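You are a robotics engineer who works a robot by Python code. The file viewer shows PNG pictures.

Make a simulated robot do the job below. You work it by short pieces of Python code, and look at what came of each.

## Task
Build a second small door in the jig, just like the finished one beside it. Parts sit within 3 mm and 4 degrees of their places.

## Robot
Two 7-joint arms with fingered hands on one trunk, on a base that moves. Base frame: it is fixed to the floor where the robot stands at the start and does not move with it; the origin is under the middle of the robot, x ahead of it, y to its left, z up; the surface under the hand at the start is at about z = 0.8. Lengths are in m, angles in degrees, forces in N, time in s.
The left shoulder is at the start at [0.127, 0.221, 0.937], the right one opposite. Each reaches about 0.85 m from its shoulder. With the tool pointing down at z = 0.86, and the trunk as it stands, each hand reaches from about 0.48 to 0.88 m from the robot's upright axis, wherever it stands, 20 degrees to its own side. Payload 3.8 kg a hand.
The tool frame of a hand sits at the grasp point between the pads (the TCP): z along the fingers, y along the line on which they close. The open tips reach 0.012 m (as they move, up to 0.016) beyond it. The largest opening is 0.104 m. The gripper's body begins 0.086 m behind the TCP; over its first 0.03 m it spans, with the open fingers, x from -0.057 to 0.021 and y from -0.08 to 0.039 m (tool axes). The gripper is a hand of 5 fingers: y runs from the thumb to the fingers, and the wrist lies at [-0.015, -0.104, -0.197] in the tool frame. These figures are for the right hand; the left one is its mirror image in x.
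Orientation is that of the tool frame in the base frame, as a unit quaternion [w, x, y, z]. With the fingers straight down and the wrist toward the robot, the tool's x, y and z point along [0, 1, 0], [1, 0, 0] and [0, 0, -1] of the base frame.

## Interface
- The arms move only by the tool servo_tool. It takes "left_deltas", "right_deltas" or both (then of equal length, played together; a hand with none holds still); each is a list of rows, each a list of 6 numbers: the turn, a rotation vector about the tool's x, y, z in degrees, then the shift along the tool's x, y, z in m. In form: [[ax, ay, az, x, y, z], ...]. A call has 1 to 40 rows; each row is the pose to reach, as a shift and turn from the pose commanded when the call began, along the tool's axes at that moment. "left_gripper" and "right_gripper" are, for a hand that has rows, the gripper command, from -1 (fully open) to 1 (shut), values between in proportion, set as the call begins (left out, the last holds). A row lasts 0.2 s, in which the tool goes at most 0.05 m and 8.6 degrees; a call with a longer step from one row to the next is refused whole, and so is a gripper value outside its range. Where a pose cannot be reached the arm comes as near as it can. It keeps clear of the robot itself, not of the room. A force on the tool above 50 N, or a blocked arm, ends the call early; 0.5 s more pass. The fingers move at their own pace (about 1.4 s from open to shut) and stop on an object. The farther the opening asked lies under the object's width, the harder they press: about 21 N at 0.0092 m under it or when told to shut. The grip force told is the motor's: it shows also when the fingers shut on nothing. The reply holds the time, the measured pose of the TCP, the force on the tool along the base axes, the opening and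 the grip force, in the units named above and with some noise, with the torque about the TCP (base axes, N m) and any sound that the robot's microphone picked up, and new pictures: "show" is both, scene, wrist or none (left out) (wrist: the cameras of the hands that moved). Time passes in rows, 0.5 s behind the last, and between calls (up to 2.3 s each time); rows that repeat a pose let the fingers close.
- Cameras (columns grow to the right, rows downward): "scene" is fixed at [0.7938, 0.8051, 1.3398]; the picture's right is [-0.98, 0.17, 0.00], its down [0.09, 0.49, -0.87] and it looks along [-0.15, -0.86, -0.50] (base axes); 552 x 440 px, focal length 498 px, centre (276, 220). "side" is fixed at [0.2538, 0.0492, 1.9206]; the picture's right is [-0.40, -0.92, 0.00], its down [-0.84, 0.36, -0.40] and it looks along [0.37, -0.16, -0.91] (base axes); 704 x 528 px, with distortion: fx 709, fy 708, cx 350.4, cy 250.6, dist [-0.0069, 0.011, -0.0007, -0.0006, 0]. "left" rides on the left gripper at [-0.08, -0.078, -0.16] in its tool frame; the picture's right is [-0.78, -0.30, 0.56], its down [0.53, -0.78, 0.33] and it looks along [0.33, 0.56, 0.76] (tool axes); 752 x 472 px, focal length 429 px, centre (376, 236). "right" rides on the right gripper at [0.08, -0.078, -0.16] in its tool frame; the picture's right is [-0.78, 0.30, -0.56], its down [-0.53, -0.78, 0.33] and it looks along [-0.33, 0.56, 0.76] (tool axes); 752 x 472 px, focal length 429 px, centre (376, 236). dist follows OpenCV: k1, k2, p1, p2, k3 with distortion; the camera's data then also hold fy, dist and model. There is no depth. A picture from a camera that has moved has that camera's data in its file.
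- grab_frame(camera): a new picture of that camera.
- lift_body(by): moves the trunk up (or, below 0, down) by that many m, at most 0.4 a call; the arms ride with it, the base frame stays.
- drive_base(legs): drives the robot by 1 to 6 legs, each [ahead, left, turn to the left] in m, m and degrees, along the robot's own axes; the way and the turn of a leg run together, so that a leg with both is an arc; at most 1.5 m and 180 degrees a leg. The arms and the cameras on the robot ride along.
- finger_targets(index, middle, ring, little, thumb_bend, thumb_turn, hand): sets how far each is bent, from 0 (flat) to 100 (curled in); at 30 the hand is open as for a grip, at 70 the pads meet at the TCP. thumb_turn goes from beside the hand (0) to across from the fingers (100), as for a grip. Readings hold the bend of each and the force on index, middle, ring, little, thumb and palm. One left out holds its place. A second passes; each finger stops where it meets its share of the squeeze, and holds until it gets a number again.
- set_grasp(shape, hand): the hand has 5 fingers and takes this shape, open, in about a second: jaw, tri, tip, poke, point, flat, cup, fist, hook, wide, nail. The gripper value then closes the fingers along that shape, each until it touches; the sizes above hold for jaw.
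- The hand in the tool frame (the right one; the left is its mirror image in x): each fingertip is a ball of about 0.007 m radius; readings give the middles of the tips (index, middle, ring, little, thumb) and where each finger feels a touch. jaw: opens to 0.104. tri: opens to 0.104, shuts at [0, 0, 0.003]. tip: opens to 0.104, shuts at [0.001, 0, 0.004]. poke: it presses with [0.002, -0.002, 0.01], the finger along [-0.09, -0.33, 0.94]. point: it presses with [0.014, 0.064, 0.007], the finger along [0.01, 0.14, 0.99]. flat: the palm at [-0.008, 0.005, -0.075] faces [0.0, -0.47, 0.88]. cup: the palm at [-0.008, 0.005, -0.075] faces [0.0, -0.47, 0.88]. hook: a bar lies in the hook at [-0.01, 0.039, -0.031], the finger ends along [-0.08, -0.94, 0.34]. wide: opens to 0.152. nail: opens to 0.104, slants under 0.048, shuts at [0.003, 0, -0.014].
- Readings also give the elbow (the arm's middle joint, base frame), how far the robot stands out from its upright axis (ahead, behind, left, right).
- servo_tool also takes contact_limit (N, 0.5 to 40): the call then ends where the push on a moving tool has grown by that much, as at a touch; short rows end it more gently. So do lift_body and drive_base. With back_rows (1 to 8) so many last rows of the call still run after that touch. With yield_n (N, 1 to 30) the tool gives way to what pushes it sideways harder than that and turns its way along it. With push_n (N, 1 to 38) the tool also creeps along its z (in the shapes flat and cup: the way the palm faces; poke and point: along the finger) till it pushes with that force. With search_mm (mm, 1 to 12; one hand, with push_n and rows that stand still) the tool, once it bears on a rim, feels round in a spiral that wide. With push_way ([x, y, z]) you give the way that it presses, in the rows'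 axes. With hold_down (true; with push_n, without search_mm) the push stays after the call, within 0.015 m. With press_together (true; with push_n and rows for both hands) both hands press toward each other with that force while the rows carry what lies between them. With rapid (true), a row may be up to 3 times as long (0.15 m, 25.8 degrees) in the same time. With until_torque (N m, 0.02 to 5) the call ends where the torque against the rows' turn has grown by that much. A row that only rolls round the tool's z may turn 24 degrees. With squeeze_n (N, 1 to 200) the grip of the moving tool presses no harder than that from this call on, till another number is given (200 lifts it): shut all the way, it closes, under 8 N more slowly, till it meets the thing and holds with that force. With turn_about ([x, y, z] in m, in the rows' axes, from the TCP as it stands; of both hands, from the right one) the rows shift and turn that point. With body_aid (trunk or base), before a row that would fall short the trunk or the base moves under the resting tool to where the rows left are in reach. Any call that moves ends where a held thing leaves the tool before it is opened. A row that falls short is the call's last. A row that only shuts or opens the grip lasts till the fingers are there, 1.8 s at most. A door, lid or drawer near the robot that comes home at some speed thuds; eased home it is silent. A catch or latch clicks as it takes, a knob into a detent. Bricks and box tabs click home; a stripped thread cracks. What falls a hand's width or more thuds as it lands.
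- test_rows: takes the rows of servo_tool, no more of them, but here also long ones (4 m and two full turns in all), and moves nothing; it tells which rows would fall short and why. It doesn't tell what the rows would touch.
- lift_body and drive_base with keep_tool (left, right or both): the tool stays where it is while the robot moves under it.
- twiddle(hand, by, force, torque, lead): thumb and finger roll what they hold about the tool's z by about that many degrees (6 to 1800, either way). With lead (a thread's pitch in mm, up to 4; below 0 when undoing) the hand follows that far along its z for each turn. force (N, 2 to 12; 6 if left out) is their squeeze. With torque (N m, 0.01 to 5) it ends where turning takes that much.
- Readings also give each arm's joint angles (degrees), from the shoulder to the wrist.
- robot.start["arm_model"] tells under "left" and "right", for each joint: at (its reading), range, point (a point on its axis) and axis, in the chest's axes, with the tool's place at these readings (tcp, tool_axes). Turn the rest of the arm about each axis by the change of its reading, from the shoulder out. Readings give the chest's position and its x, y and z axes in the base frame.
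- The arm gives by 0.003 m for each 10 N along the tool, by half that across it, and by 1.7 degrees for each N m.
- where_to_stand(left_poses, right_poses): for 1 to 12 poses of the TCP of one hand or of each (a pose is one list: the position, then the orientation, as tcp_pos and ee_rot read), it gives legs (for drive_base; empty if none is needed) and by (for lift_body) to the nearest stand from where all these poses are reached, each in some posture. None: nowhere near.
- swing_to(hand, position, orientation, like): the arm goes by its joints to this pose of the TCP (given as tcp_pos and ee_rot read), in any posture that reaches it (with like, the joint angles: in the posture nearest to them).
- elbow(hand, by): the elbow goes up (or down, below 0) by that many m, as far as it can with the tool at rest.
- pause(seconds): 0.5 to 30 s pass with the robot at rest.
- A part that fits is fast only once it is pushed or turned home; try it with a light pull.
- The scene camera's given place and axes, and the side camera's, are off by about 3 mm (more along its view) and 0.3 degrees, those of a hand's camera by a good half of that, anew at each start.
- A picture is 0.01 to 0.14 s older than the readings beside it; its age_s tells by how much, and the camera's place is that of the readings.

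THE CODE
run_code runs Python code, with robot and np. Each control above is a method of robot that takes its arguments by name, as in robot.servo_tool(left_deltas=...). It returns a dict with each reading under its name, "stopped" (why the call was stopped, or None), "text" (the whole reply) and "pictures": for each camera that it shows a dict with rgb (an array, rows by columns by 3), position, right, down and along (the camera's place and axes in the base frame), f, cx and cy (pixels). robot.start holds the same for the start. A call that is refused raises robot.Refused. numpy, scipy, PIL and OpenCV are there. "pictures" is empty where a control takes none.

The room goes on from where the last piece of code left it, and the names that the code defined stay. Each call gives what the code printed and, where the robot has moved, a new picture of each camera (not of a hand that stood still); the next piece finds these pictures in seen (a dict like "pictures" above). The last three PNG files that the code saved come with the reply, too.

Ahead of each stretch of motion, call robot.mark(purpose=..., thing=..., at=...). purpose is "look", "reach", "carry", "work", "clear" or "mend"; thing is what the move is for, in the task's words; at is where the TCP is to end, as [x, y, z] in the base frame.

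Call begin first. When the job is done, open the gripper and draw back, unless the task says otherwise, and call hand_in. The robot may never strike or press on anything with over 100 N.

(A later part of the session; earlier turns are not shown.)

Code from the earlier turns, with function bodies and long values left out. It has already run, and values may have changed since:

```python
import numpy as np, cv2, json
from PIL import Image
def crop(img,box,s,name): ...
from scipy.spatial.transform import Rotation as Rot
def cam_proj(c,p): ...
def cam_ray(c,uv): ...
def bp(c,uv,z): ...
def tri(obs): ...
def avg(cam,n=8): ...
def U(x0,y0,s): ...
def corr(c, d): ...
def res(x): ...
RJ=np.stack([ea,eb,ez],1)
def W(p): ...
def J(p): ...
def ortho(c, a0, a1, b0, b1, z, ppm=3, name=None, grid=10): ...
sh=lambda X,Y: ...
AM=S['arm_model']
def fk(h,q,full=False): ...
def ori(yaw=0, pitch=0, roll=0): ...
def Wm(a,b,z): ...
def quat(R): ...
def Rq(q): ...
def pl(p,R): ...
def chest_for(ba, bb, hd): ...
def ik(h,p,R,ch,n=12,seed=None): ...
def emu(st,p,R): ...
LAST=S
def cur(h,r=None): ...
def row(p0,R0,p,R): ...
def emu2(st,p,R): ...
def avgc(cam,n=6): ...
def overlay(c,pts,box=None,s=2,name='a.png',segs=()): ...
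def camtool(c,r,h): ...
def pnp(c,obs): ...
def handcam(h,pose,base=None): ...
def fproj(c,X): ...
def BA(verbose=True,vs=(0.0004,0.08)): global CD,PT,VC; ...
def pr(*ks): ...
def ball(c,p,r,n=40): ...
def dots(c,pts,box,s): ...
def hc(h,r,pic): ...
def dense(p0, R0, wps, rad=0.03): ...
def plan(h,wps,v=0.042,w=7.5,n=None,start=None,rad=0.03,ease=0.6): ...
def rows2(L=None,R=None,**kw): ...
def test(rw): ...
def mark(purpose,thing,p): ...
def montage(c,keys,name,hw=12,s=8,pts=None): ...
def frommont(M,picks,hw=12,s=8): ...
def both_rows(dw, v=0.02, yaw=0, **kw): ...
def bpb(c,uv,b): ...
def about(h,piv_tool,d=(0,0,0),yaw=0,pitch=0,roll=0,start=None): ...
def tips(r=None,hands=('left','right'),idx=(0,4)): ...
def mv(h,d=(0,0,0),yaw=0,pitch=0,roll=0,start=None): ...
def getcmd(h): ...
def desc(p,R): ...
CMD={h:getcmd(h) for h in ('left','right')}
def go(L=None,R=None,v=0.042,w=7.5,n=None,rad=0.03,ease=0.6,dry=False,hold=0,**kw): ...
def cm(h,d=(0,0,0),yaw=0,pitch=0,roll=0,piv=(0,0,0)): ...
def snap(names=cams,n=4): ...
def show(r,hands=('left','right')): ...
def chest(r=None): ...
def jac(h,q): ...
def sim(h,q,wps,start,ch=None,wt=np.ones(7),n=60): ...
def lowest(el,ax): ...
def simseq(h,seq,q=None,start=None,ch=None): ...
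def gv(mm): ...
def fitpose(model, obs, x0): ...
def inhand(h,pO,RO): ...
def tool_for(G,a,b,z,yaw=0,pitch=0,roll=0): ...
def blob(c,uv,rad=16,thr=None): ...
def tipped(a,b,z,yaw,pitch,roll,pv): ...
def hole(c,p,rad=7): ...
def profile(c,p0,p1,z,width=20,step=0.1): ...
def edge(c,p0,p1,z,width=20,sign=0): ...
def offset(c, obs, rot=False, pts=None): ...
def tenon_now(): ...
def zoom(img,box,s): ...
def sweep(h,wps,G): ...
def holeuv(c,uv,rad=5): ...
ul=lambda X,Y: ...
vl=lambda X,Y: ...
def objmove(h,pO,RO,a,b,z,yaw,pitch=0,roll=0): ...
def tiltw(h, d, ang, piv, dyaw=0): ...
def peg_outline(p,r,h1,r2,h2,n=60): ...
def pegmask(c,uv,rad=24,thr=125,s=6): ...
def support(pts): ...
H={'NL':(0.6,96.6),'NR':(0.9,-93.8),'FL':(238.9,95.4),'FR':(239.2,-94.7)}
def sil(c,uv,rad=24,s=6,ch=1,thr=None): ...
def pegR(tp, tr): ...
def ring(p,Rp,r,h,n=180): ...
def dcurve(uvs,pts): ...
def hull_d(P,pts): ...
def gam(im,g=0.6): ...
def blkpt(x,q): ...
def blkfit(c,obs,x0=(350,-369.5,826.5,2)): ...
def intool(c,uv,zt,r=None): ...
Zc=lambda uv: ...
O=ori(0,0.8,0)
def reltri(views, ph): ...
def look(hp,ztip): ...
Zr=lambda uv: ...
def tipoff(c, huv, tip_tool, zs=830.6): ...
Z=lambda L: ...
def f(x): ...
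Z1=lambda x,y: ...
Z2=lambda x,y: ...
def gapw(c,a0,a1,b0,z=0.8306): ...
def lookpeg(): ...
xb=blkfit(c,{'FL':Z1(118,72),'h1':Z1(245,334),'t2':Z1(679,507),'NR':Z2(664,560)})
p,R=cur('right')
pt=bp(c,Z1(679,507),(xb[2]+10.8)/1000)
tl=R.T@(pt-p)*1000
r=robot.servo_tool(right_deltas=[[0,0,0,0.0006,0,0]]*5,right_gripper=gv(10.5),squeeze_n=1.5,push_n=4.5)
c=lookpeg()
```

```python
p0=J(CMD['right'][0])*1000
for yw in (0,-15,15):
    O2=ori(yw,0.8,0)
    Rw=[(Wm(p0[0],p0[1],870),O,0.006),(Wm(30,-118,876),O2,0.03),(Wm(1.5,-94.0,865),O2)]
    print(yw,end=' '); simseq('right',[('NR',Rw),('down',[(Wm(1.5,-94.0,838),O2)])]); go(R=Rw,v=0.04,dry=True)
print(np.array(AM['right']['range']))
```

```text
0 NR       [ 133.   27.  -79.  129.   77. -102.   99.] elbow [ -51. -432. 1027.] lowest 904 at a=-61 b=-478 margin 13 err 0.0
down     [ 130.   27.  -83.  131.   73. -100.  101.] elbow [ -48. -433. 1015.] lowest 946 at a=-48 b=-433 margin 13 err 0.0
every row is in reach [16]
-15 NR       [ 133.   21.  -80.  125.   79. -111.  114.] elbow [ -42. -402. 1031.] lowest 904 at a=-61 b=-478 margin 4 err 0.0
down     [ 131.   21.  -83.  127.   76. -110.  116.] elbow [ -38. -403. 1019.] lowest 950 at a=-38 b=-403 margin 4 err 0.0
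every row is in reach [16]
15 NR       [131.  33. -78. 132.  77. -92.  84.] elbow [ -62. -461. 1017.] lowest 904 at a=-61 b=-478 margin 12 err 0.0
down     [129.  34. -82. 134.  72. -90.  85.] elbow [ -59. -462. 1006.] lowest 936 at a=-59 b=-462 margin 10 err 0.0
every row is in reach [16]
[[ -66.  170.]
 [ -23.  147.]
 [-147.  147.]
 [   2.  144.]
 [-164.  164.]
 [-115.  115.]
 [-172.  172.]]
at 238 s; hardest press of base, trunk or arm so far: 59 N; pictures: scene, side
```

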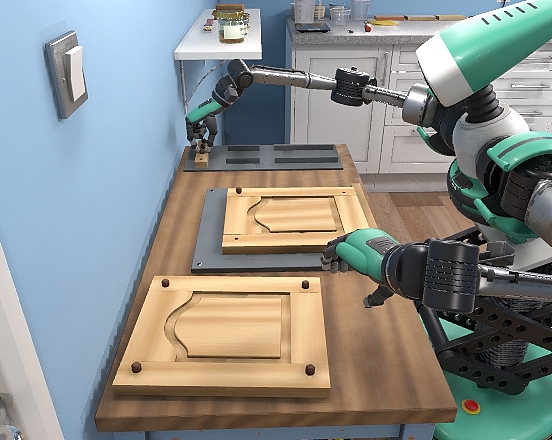

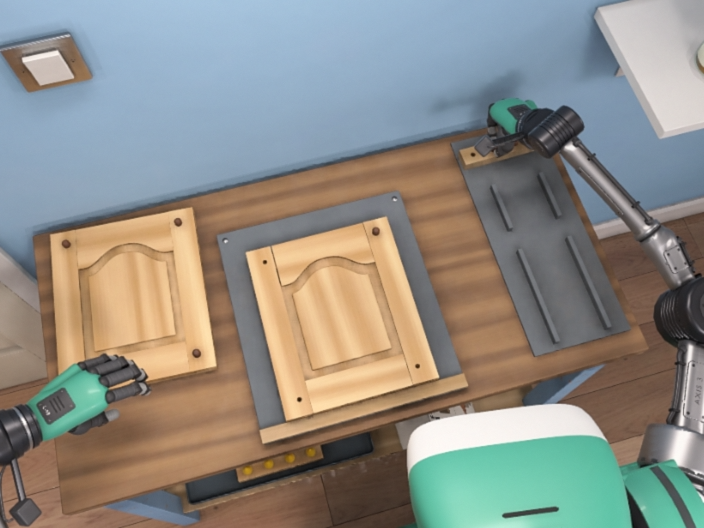

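```python
def play(poses,h='right',**kw):
    rows=[row(*CMD[h],p,R) for p,R in poses]
    r=robot.servo_tool(**{h+'_deltas':rows},**kw); show(r,[h])
    CMD[h]=poses[-1] if r['stopped'] is None and 'push_n' not in kw else getcmd(h)
    return r
def poses_of(start,wps,v=0.04,w=7.5,ease=0.6,h='right'):
    p,R0=start; out=[]
    for d in plan(h,wps,v=v,w=w,start=start,ease=ease)[0]:
        d=np.array(d); out.append((p+R0@d[3:],R0@Rot.from_rotvec(np.radians(d[:3])).as_matrix()))
    return out
def lift_carry(wps,v=0.038):
    p0=J(CMD['right'][0])*1000; R0=CMD['right'][1]
    up=[(Wm(p0[0],p0[1],z),R0) for z in (842,852,863)]
    return up+poses_of(up[-1],[(Wm(p0[0],p0[1],876),R0,0.01)]+wps,v=v)
O2=ori(10,0.8,0)
ps=lift_carry([(Wm(30,-116,877),O2,0.03),(Wm(2.0,-94.3,865),O2)])
print([np.round(J(p)*1000).tolist() for p,_ in ps])
mark('carry','second peg',Wm(1.5,-94.3,850))
r=play(ps,right_gripper=1,squeeze_n=1.5)
tips(hands=('right',))
c,cl,cs=look(H['NR'],838)
```

```text
[[348.0, -350.0, 842.0], [348.0, -350.0, 852.0], [348.0, -350.0, 863.0], [345.0, -347.0, 875.0], [329.0, -336.0, 876.0], [310.0, -322.0, 876.0], [287.0, -305.0, 876.0], [262.0, -287.0, 876.0], [235.0, -267.0, 876.0], [207.0, -246.0, 876.0], [178.0, -225.0, 877.0], [149.0, -204.0, 877.0], [121.0, -183.0, 877.0], [94.0, -163.0, 877.0], [69.0, -145.0, 877.0], [47.0, -128.0, 877.0], [27.0, -114.0, 875.0], [12.0, -102.0, 869.0], [2.0, -94.0, 865.0]]
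t 242.7 stopped None
  right [  0.8 -94.1 865. ] yaw 10.1 pitch 0.6 roll -0.0 F [-0.2 -0.1  0. ] M [-0.03  0.01  0.02] open 0.0102 ff [1.6, 0.0, 0.1, 0.0, 1.5, 0.2] q [133.  31. -79. 131.  78. -95.  89.]
   ["right joints allow a turn about the tool's z of: [110.0, -240.0]", 'hardest press of base, trunk or arm so far: 59 N', 'stops so far: 1']
   elbows [[-304.0, 415.0, 939.0], [-58.0, -452.0, 1024.0]]
    right 0 tip [ 11.6 -91.3 861.7] touch [  6.7 -91.3 861.6] bend 66.0
    right 4 tip [-11.9 -96.5 862.6] touch [ -6.6 -93.3 861. ] bend 66.0
left origin [524 -23]
scene origin [329 174]
at 243 s; hardest press of base, trunk or arm so far: 59 N; pictures: scene, right, side, z.png, z2.png, z3.png
```

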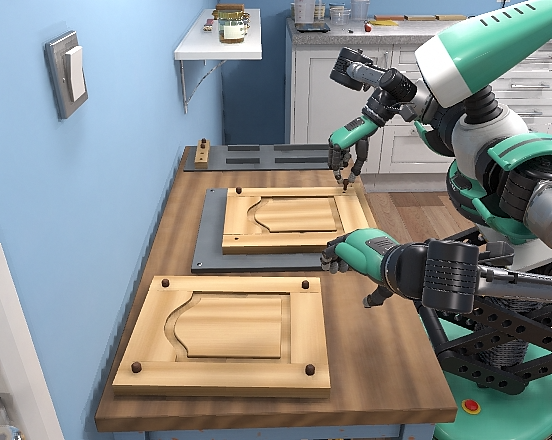

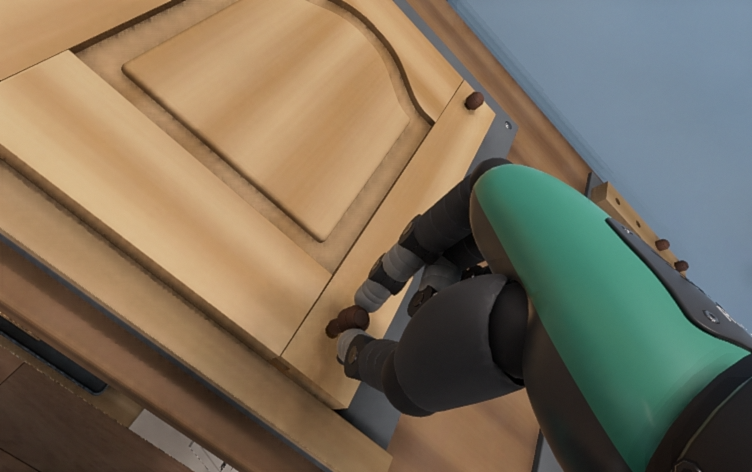

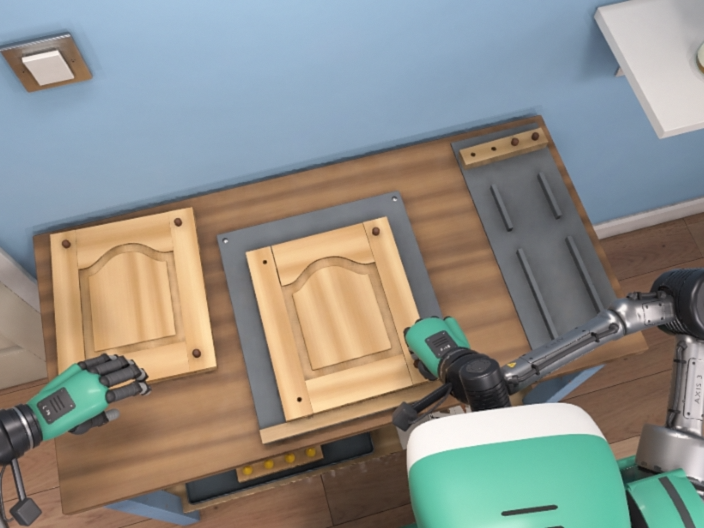

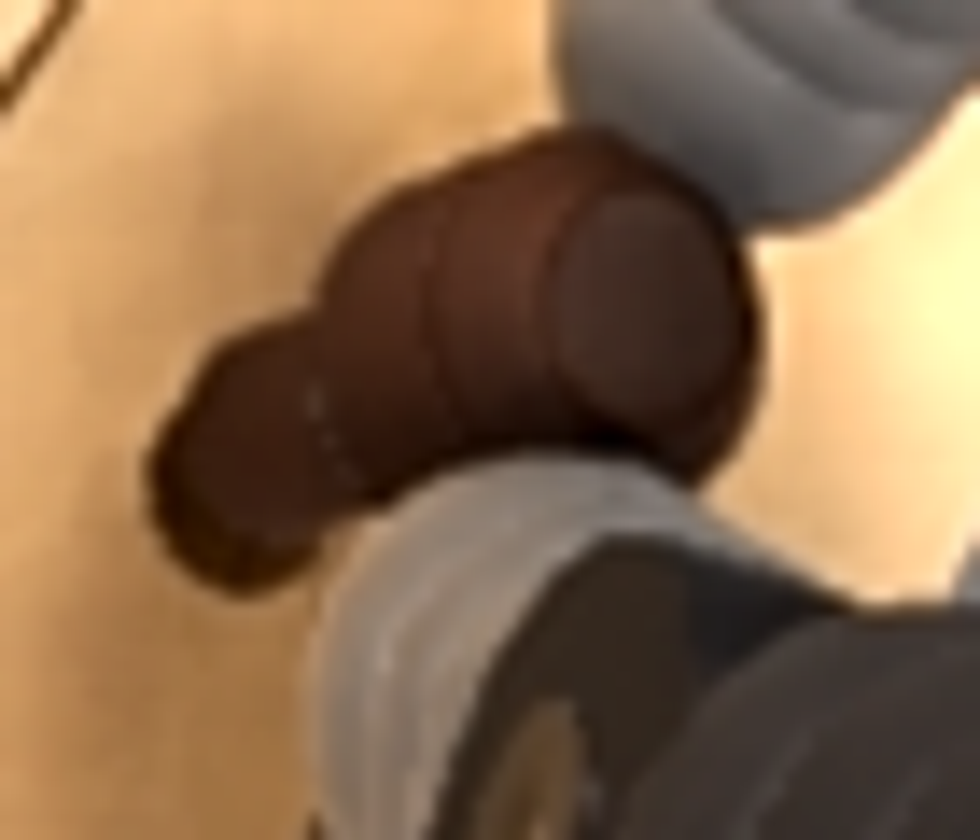

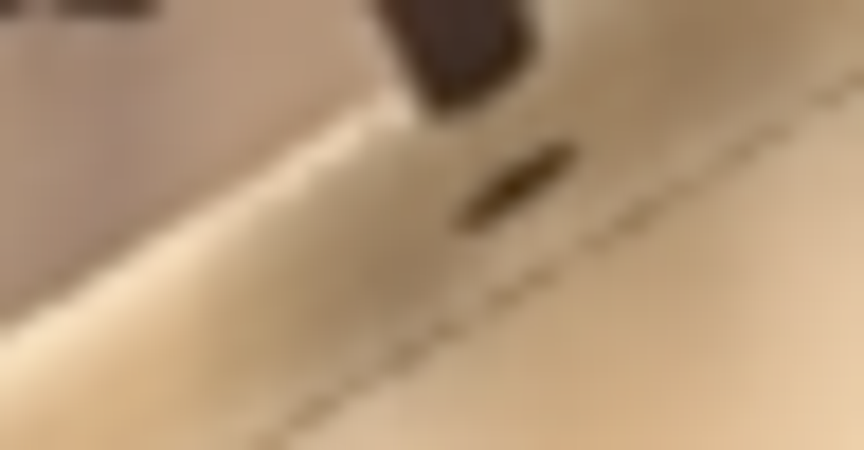

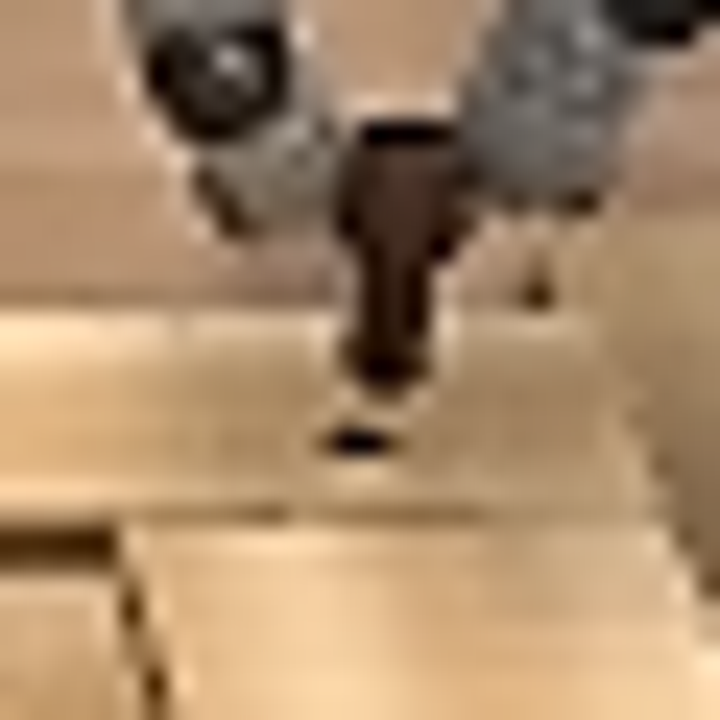

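```python
ZR=lambda x,y:(315+x/14,296+y/14)
hR=ZR(243,495); ph=bp(c,hR,0.8306); print('hole by right cam',np.round(J(ph)*1000,1))
d,res=reltri([(c,hR,ZR(282,436),1),(cl,(552.6,10.4),(550.6,4.2),1),(cs,(343.9,192.4),(345.0,189.2),1)],ph); print(d,res)
p,R=cur('right'); tl=intool(c,ZR(282,436),28.0); tp=intool(c,ZR(645,303),0.9); print('end',np.round(tl,1),'top',np.round(tp,1))
tipoff(c,hR,tl)
dd=RJ.T@R@(tp-tl); print('lean a %.1f b %.1f'%(np.degrees(np.arctan2(dd[0],dd[2])),np.degrees(np.arctan2(dd[1],dd[2]))))
print(desc(*CMD['right']),desc(p,R))
```

```text
hole by right cam [  1.4 -96.3 830.6]
[-1.2642  2.7018  8.2082] [-0.03  0.05 -0.18 -0.2  -0.11  0.48]
end [-0.1 -0.1 28. ] top [ 1.3 -1.2  0.9]
hole [  1.36 -96.27 830.6 ] end [  1.01 -94.19 837.  ] to go [ 0.35 -2.08 -6.4 ]
lean a -3.5 b 2.3
[  2.  -94.3 865. ] yaw 10.00 pitch 0.80 roll 0.00 [  0.8 -94.1 865. ] yaw 10.11 pitch 0.65 roll -0.01
at 243 s; hardest press of base, trunk or arm so far: 59 N; pictures: none, as the robot has not moved
```

```python
r=go(R=[(Wm(2.0,-96.6,858.3),O2)],n=3)
c,cl,cs=look(H['NR'],838)
p,R=cur('right'); print('pred hole',Zr(cam_proj(c,bp(Cx:=c,hR,0.8306)*0+ph)[0]))
```

```text
t 243.7 stopped None
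  right [  2.1 -96.7 857.6] yaw 10.1 pitch 0.6 roll -0.0 F [ 0.2  0.  -0.7] M [ 0.   -0.01  0.03] open 0.0102 ff [1.6, 0.1, 0.0, 0.0, 1.5, 0.1] q [132.  32. -79. 132.  76. -95.  89.]
   ["right joints allow a turn about the tool's z of: [110.0, -240.0]", 'hardest press of base, trunk or arm so far: 59 N', 'stops so far: 1']
   elbows [[-304.0, 415.0, 939.0], [-57.0, -452.0, 1018.0]]
left origin [524 -23]
scene origin [329 174]
pred hole [273. 446.]
at 244 s; hardest press of base, trunk or arm so far: 59 N; pictures: scene, right, side, z.png, z2.png, z3.png
```

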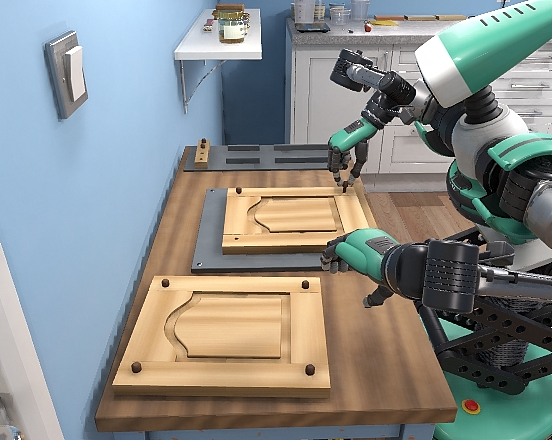

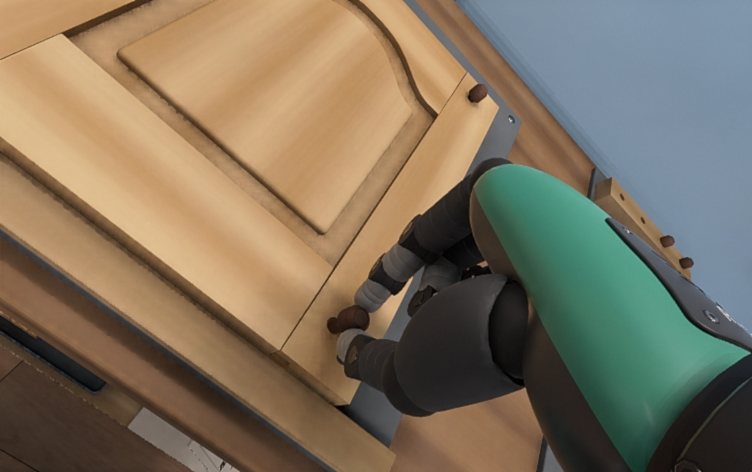

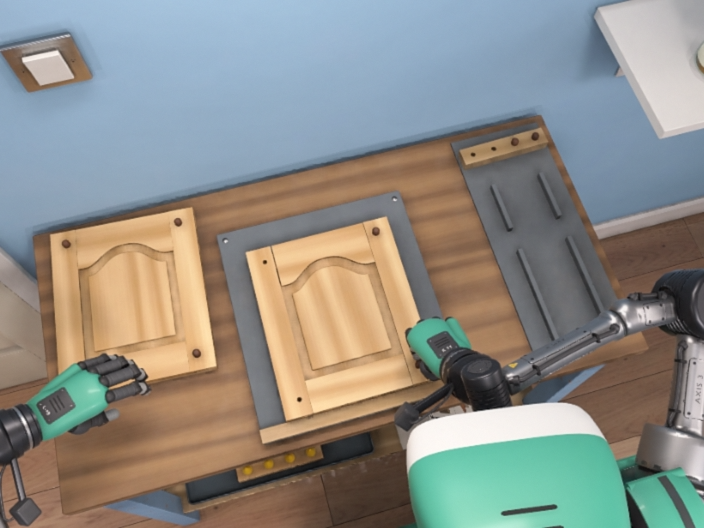

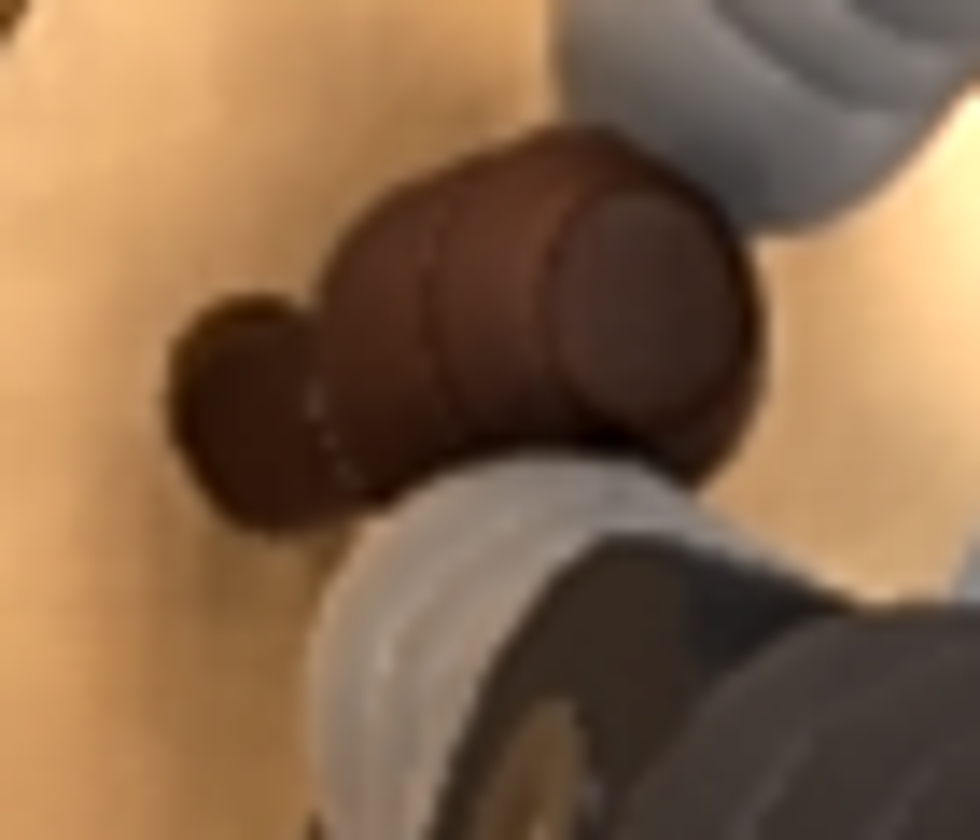

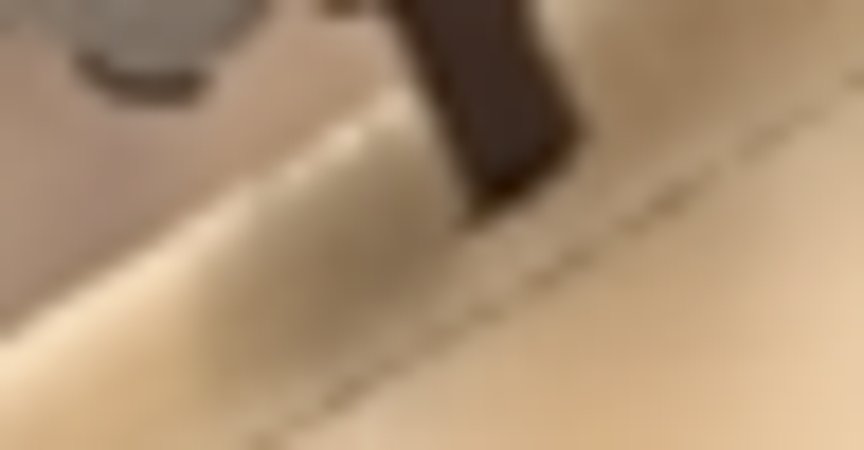

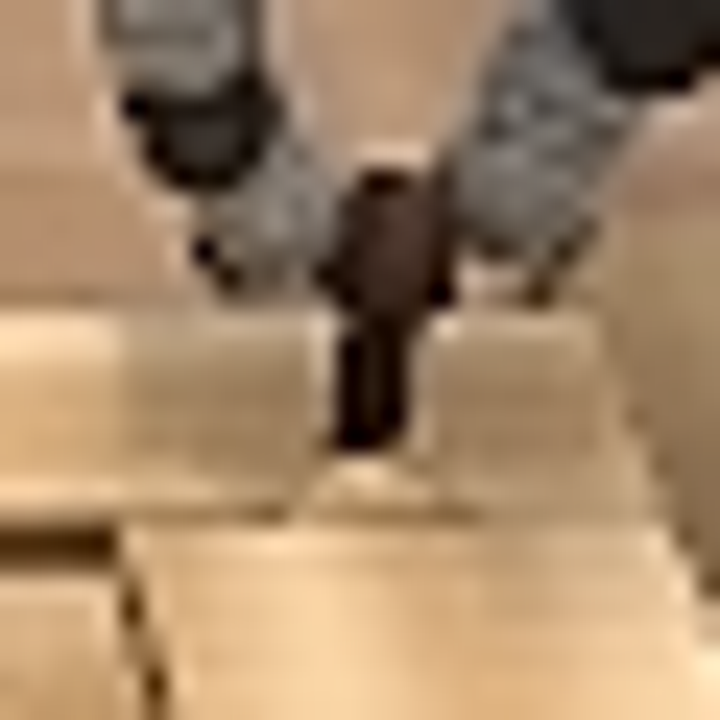

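```python
hR=ZR(268,397); ph=bp(c,hR,0.8306)
d,res=reltri([(c,hR,ZR(282,432),1),(cl,(552.6,10.4),(524+522/18,158/18),1),(cs,(343.9,192.4),(329+370/24,174+420/24),0.7)],ph); print(d,res)
for hgt in (0.5,1.0,1.5,2.0):
    print(hgt,np.round(J(ph)*1000-J(bp(c,ZR(282,432),0.8306+hgt/1000))*1000,2))
```

```text
[-1.1121 -0.8039  0.9686] [ 0.08 -0.08  0.21 -0.06 -0.04  0.25]
0.5 [ 0.94  0.95 -0.5 ]
1.0 [ 1.19  0.78 -1.  ]
1.5 [ 1.43  0.61 -1.5 ]
2.0 [ 1.68  0.44 -2.  ]
at 244 s; hardest press of base, trunk or arm so far: 59 N; pictures: none, as the robot has not moved
```

```python
p0=J(CMD['right'][0])*1000
mark('work','second peg',Wm(3,-95.8,845))
r=play([(Wm(*(p0+np.array(x))),O2) for x in ((1.1,0.7,0),(1.1,0.7,-0.6),(1.1,0.7,-2.2),(1.1,0.7,-4.2))])
c,cl,cs=look(H['NR'],838); tips(hands=('right',))
```

```text
t 245.0 stopped None
  right [  3.3 -96.6 855.6] yaw 10.1 pitch 0.8 roll -0.0 F [ 0.3 -0.3  1. ] M [0.05 0.01 0.  ] open 0.0102 ff [1.7, 0.0, 0.0, 0.0, 1.6, 0.1] q [132.  32. -80. 132.  76. -94.  89.]
   ["right joints allow a turn about the tool's z of: [110.0, -240.0]", 'hardest press of base, trunk or arm so far: 59 N', 'stops so far: 1']
   elbows [[-304.0, 415.0, 939.0], [-59.0, -456.0, 1012.0]]
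left origin [524 -23]
scene origin [329 174]
    right 0 tip [ 14.2 -93.8 852.4] touch [  9.2 -93.8 851.8] bend 66.0
    right 4 tip [ -9.3 -99.  853.1] touch [ -3.3 -96.7 851.2] bend 66.0
at 245 s; hardest press of base, trunk or arm so far: 59 N; pictures: scene, right, side, z.png, z2.png, z3.png
```

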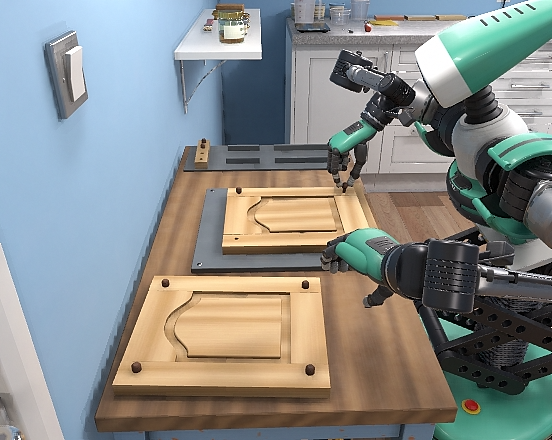

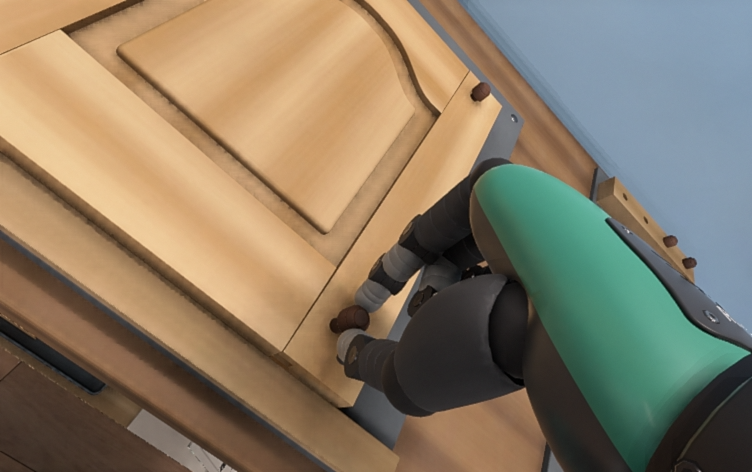

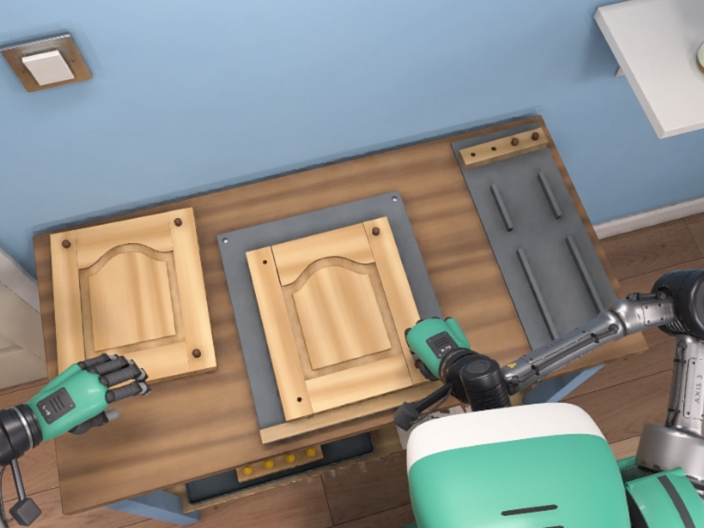

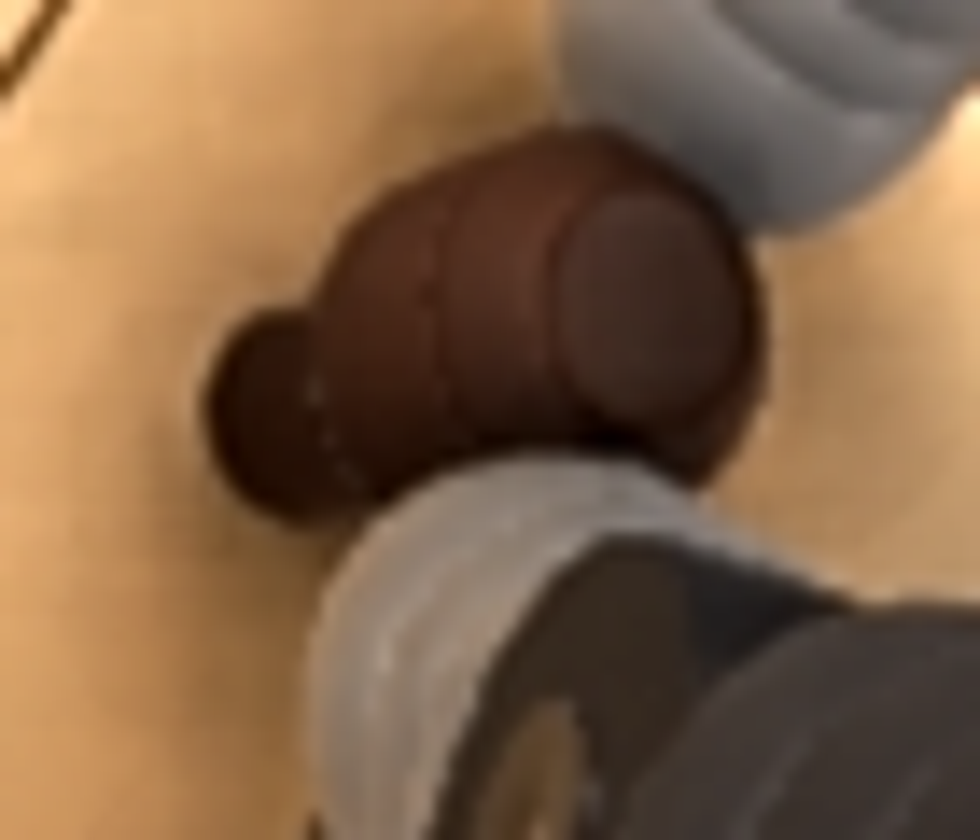

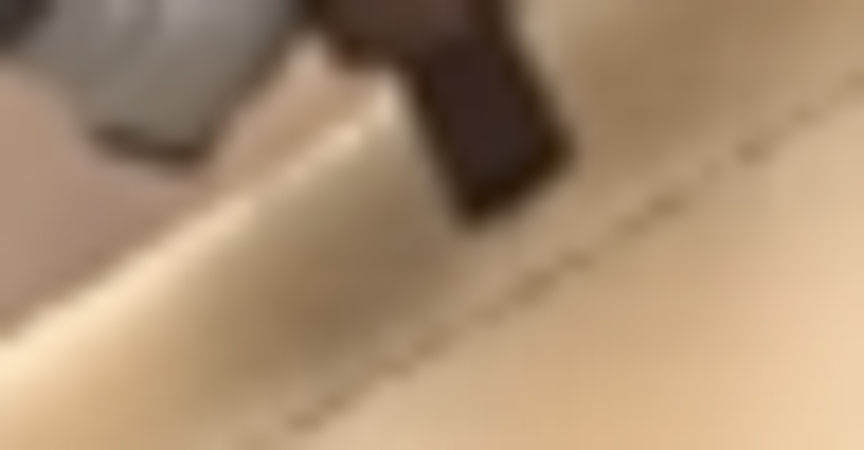

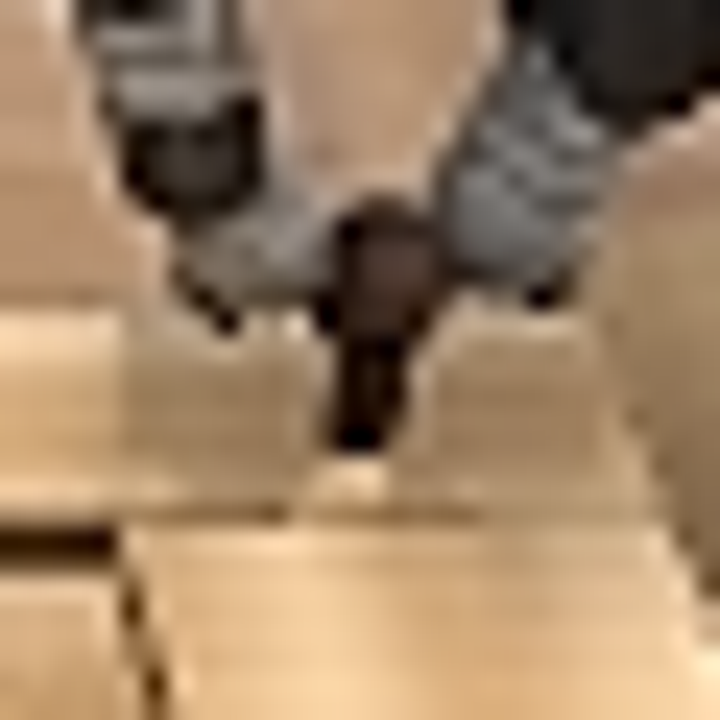

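```python
p0=J(CMD['right'][0])*1000
r=play([(Wm(*(p0+np.array(x))),O2) for x in ((0,0.3,-2.2),(0,0.3,-4.5))])
print(r['right_fingertips'][0],r['right_fingertips'][4])
c=hc('right',LAST,avgc('right',6)); q=c['rgb'][296:356,315:385].astype(float)
Image.fromarray(np.clip((q-10)*255/170,0,255).astype(np.uint8)).resize((70*14,60*14),Image.BICUBIC).save('z.png')
cs=snap(('scene',),12)['scene']; crop(cs['rgb'],(329,174,359,204),24,'z3.png')
```

```text
t 245.7 stopped None
  right [  4.7 -95.8 850.3] yaw 10.1 pitch 0.6 roll -0.0 F [ 0.4 -0.1  0.8] M [ 0.01 -0.01 -0.01] open 0.0102 ff [1.6, 0.0, 0.0, 0.0, 1.5, 0.0] q [131.  32. -80. 132.  75. -94.  89.]
   ["right joints allow a turn about the tool's z of: [110.0, -240.0]", 'hardest press of base, trunk or arm so far: 59 N', 'stops so far: 1']
   elbows [[-304.0, 415.0, 939.0], [-56.0, -452.0, 1016.0]]
[0.0009, 0.0111, 0.0034] [-0.0001, -0.0129, 0.0023]
at 246 s; hardest press of base, trunk or arm so far: 59 N; pictures: scene, right, side, z.png, z3.png
```

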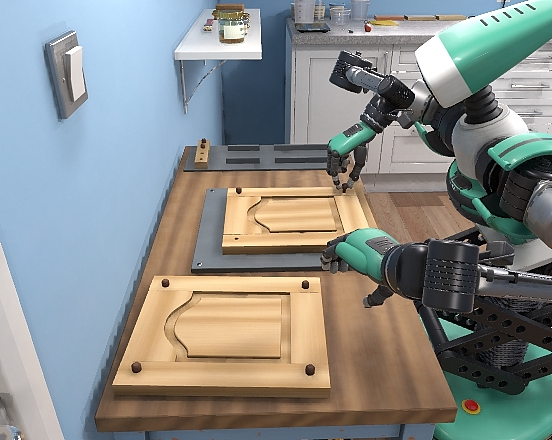

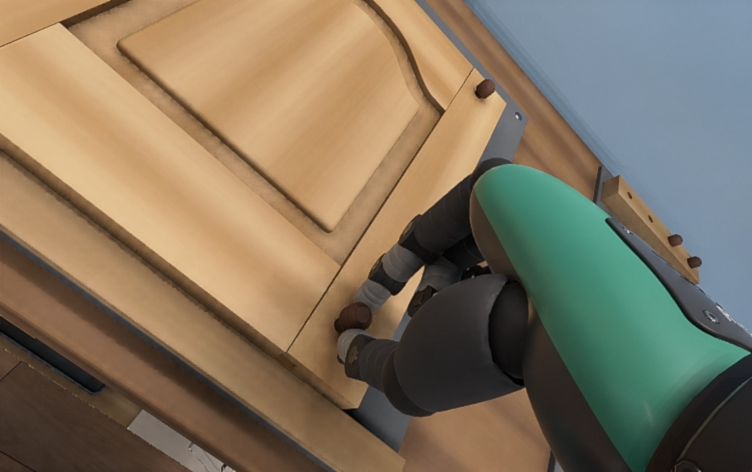

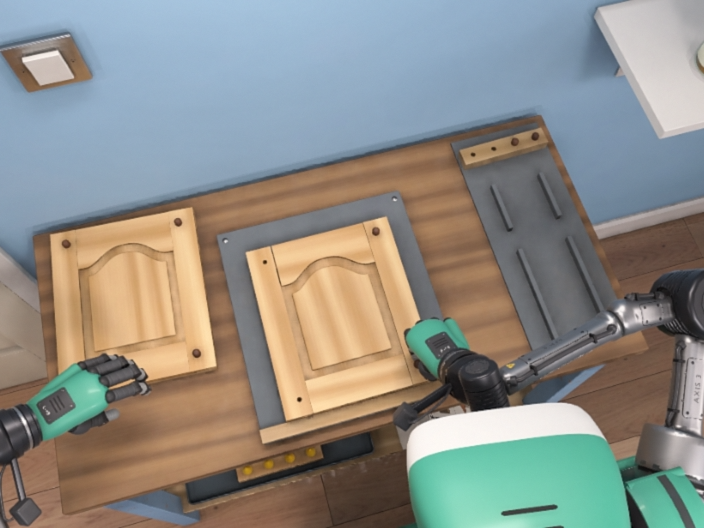

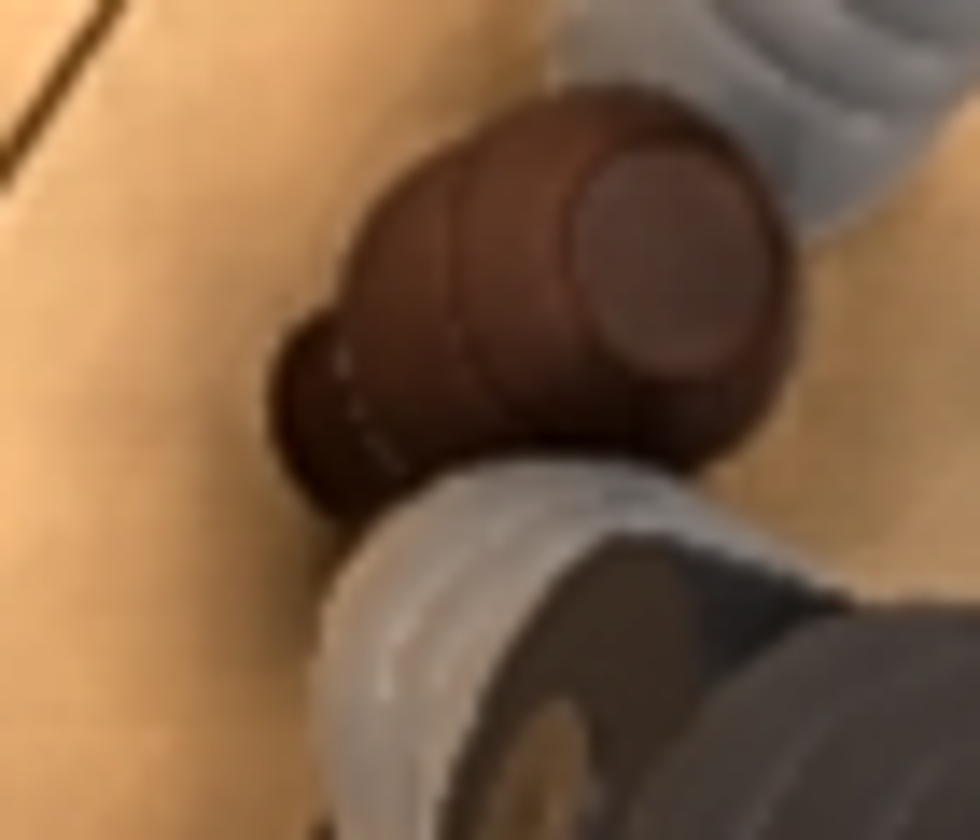

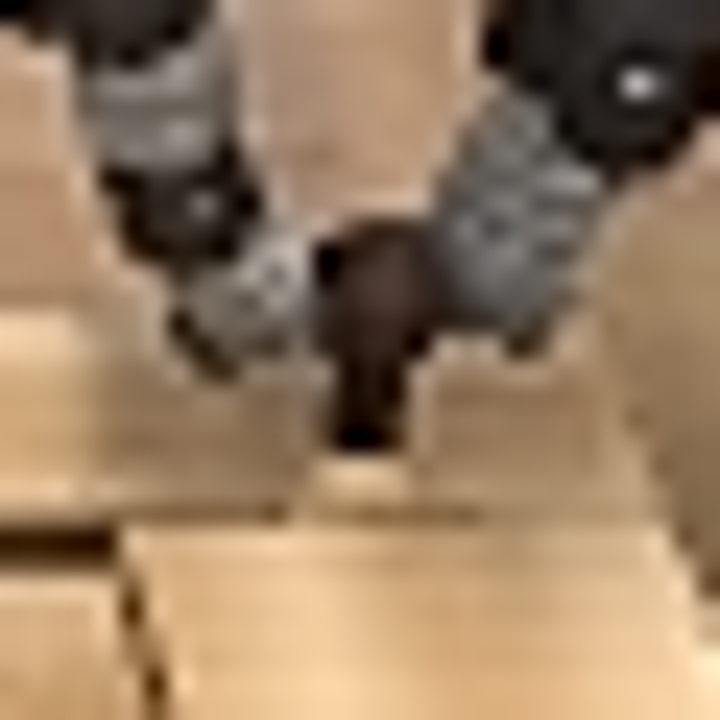

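```python
def lean(c,hR,topuv,hs=(21,22,23)):
    ph=J(bp(c,hR,0.8306))*1000
    for h_ in hs:
        t=J(bp(c,topuv,0.8306+h_/1000))*1000; print(h_,'top less hole',np.round(t-ph,2))
lean(c,ZR(374,418),ZR(675,262))
print(reltri([(c,ZR(374,418),ZR(675,262),1),(cs,(343.9,192.4),(329+385/24,174+240/24),0.7)],bp(c,ZR(374,418),0.8306)))
print(desc(*CMD['right']),desc(*cur('right')))
```

```text
21 top less hole [ 0.27  1.42 21.  ]
22 top less hole [-0.31  1.82 22.  ]
23 top less hole [-0.88  2.22 23.  ]
(array([-0.5006,  1.9567, 22.3291]), array([-0.01,  0.01, -0.08, -0.07]))
[  3.1 -95.6 849.6] yaw 10.00 pitch 0.80 roll 0.00 [  4.7 -95.8 850.3] yaw 10.11 pitch 0.65 roll -0.01
at 246 s; hardest press of base, trunk or arm so far: 59 N; pictures: none, as the robot has not moved
```

```python
p0=J(CMD['right'][0])*1000
r=play([(Wm(*(p0+np.array(x))),O2) for x in ((0,-0.8,0),(0,-1.1,0),(0,-1.1,0),(0,-1.1,0),(0,-1.1,0))],push_n=7,squeeze_n=7)
print(desc(*CMD['right']))
c,cl,cs=look(H['NR'],838); tips(hands=('right',))
```

```text
t 247.1 stopped None
  right [  3.5 -95.8 846.8] yaw 10.1 pitch 0.8 roll -0.0 F [ 0.4 -1.3  4.6] M [ 0.01 -0.02 -0.01] open 0.0097 ff [6.7, 0.0, 0.1, 0.0, 6.3, 0.0] q [131.  32. -81. 133.  74. -94.  90.]
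   ["right joints allow a turn about the tool's z of: [110.0, -240.0]", 'hardest press of base, trunk or arm so far: 59 N', 'stops so far: 1']
   elbows [[-306.0, 412.0, 941.0], [-58.0, -456.0, 1011.0]]
[  3.2 -96.9 844.8] yaw 9.99 pitch 0.81 roll -0.00
left origin [524 -23]
scene origin [329 174]
    right 0 tip [ 13.5 -92.7 842.8] touch [  8.8 -92.9 842.5] bend 67.0
    right 4 tip [ -6.7 -97.8 844.6] touch [ -3.4 -94.9 844.6] bend 66.0
at 247 s; hardest press of base, trunk or arm so far: 59 N; pictures: scene, right, side, z.png, z2.png, z3.png
```

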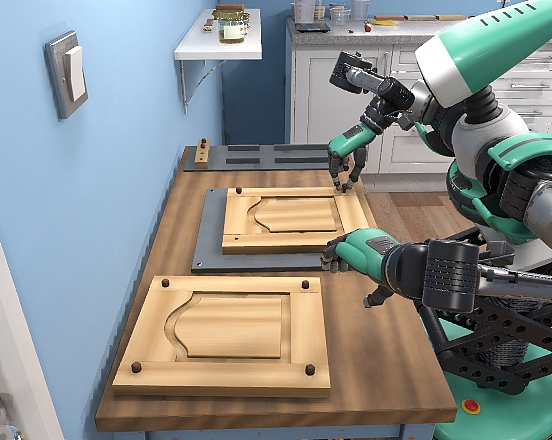

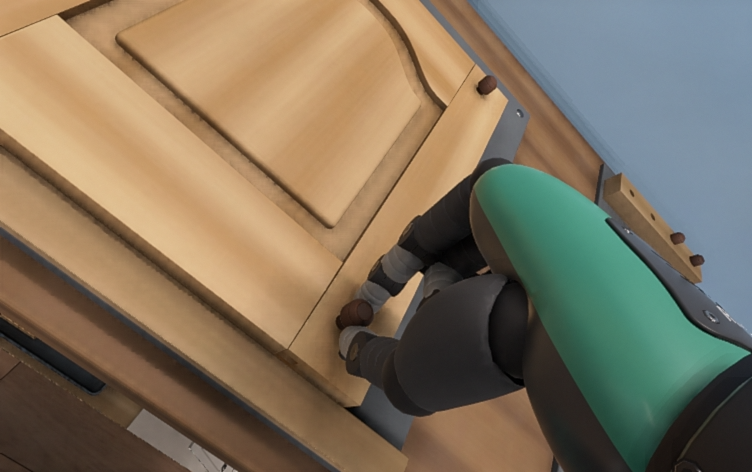

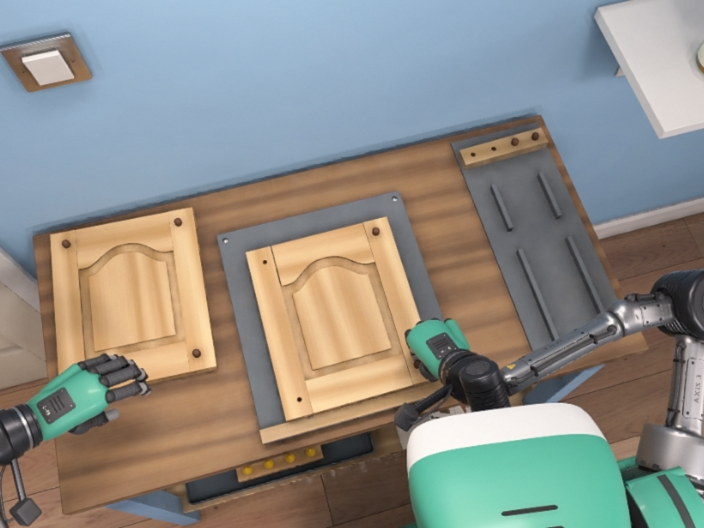

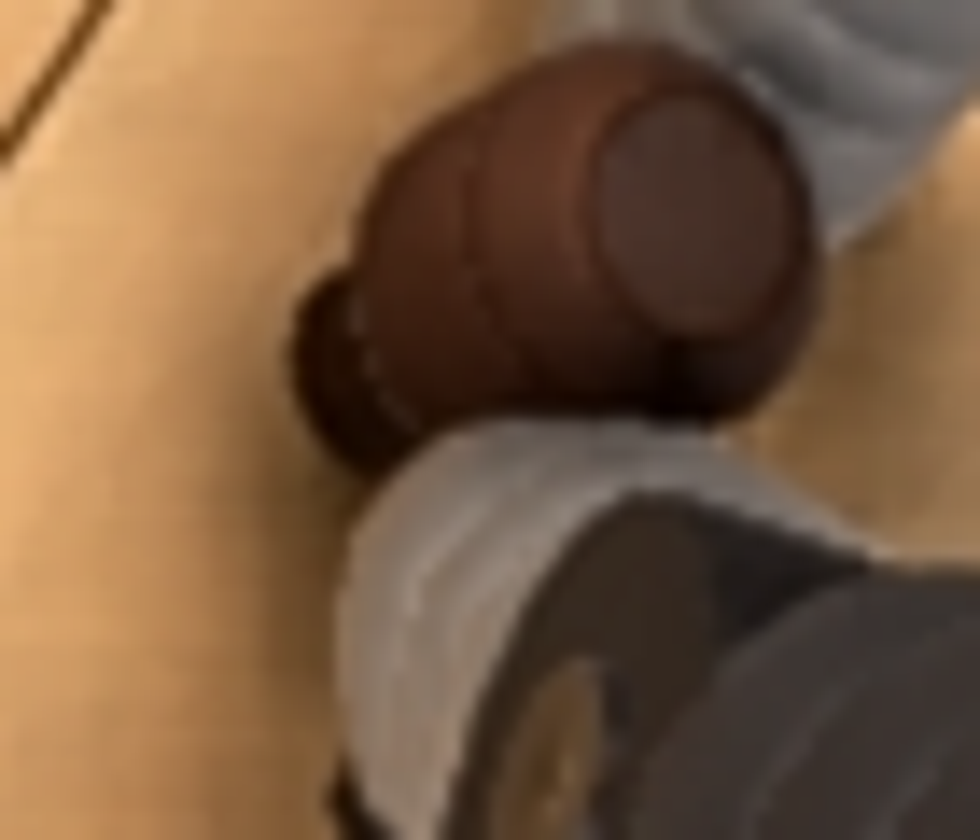

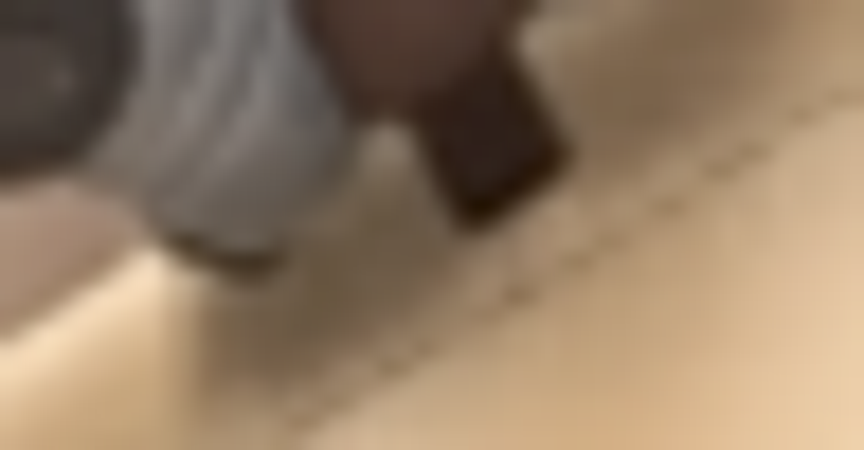

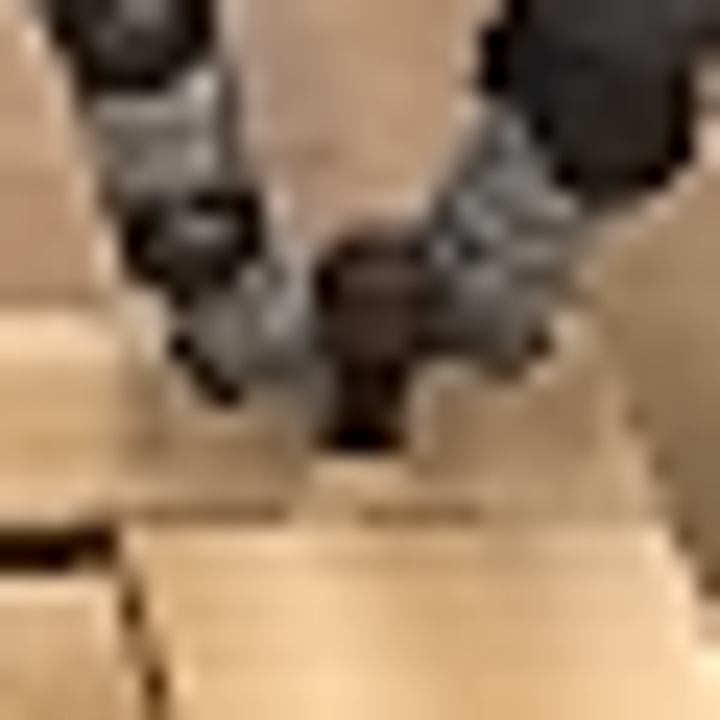

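```python
p,R=cur('right')
for z in(-2,-3,-4): print(z,np.round(intool(c,ZR(695,215),z),1))
tp=intool(c,ZR(695,215),-3.0); top=J(p+R@tp/1000)*1000; print('top',top)
THB=np.array([0.5,-8.8,0])
tg=top-RJ.T@O2@THB; p0=J(CMD['right'][0])*1000
ps=[(Wm(p0[0],p0[1]+0.5,850),O2),(Wm(p0[0],p0[1]+0.8,860),O2),(Wm((p0[0]+tg[0])/2,(p0[1]+tg[1])/2,865.5),O2),(Wm(tg[0],tg[1],865),O2)]
mark('reach','second peg',ps[-1][0])
r=play(ps,right_gripper=gv(16))
c,cl,cs=look(H['NR'],838); tips(hands=('right',))
crop(gam(c['rgb'],0.75),(290,270,410,390),8,'z.png')
```

```text
-2 [ 2.   0.9 -2. ]
-3 [ 2.5  0.4 -3. ]
-4 [ 3.  -0.1 -4. ]
top [  3.4432 -93.2254 849.8047]
t 248.4 stopped None
  right [ 12.8 -91.  864.6] yaw 10.1 pitch 0.6 roll -0.0 F [ 0.7 -0.6  0.2] M [ 0.01  0.02 -0.01] open 0.0157 ff [0.1, 0.1, 0.1, 0.1, 0.0, 0.0] q [132.  31. -79. 130.  76. -95.  87.]
   ["right joints allow a turn about the tool's z of: [120.0, -230.0]", 'hardest press of base, trunk or arm so far: 59 N', 'stops so far: 1']
   elbows [[-303.0, 414.0, 942.0], [-56.0, -450.0, 1019.0]]
left origin [524 -23]
scene origin [329 174]
    right 0 tip [ 27.6 -88.5 860.6] touch None bend 63.0
    right 4 tip [ -2.3 -93.7 860.9] touch None bend 63.0
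at 248 s; hardest press of base, trunk or arm so far: 59 N; pictures: scene, right, side, z2.png, z3.png, z.png
```

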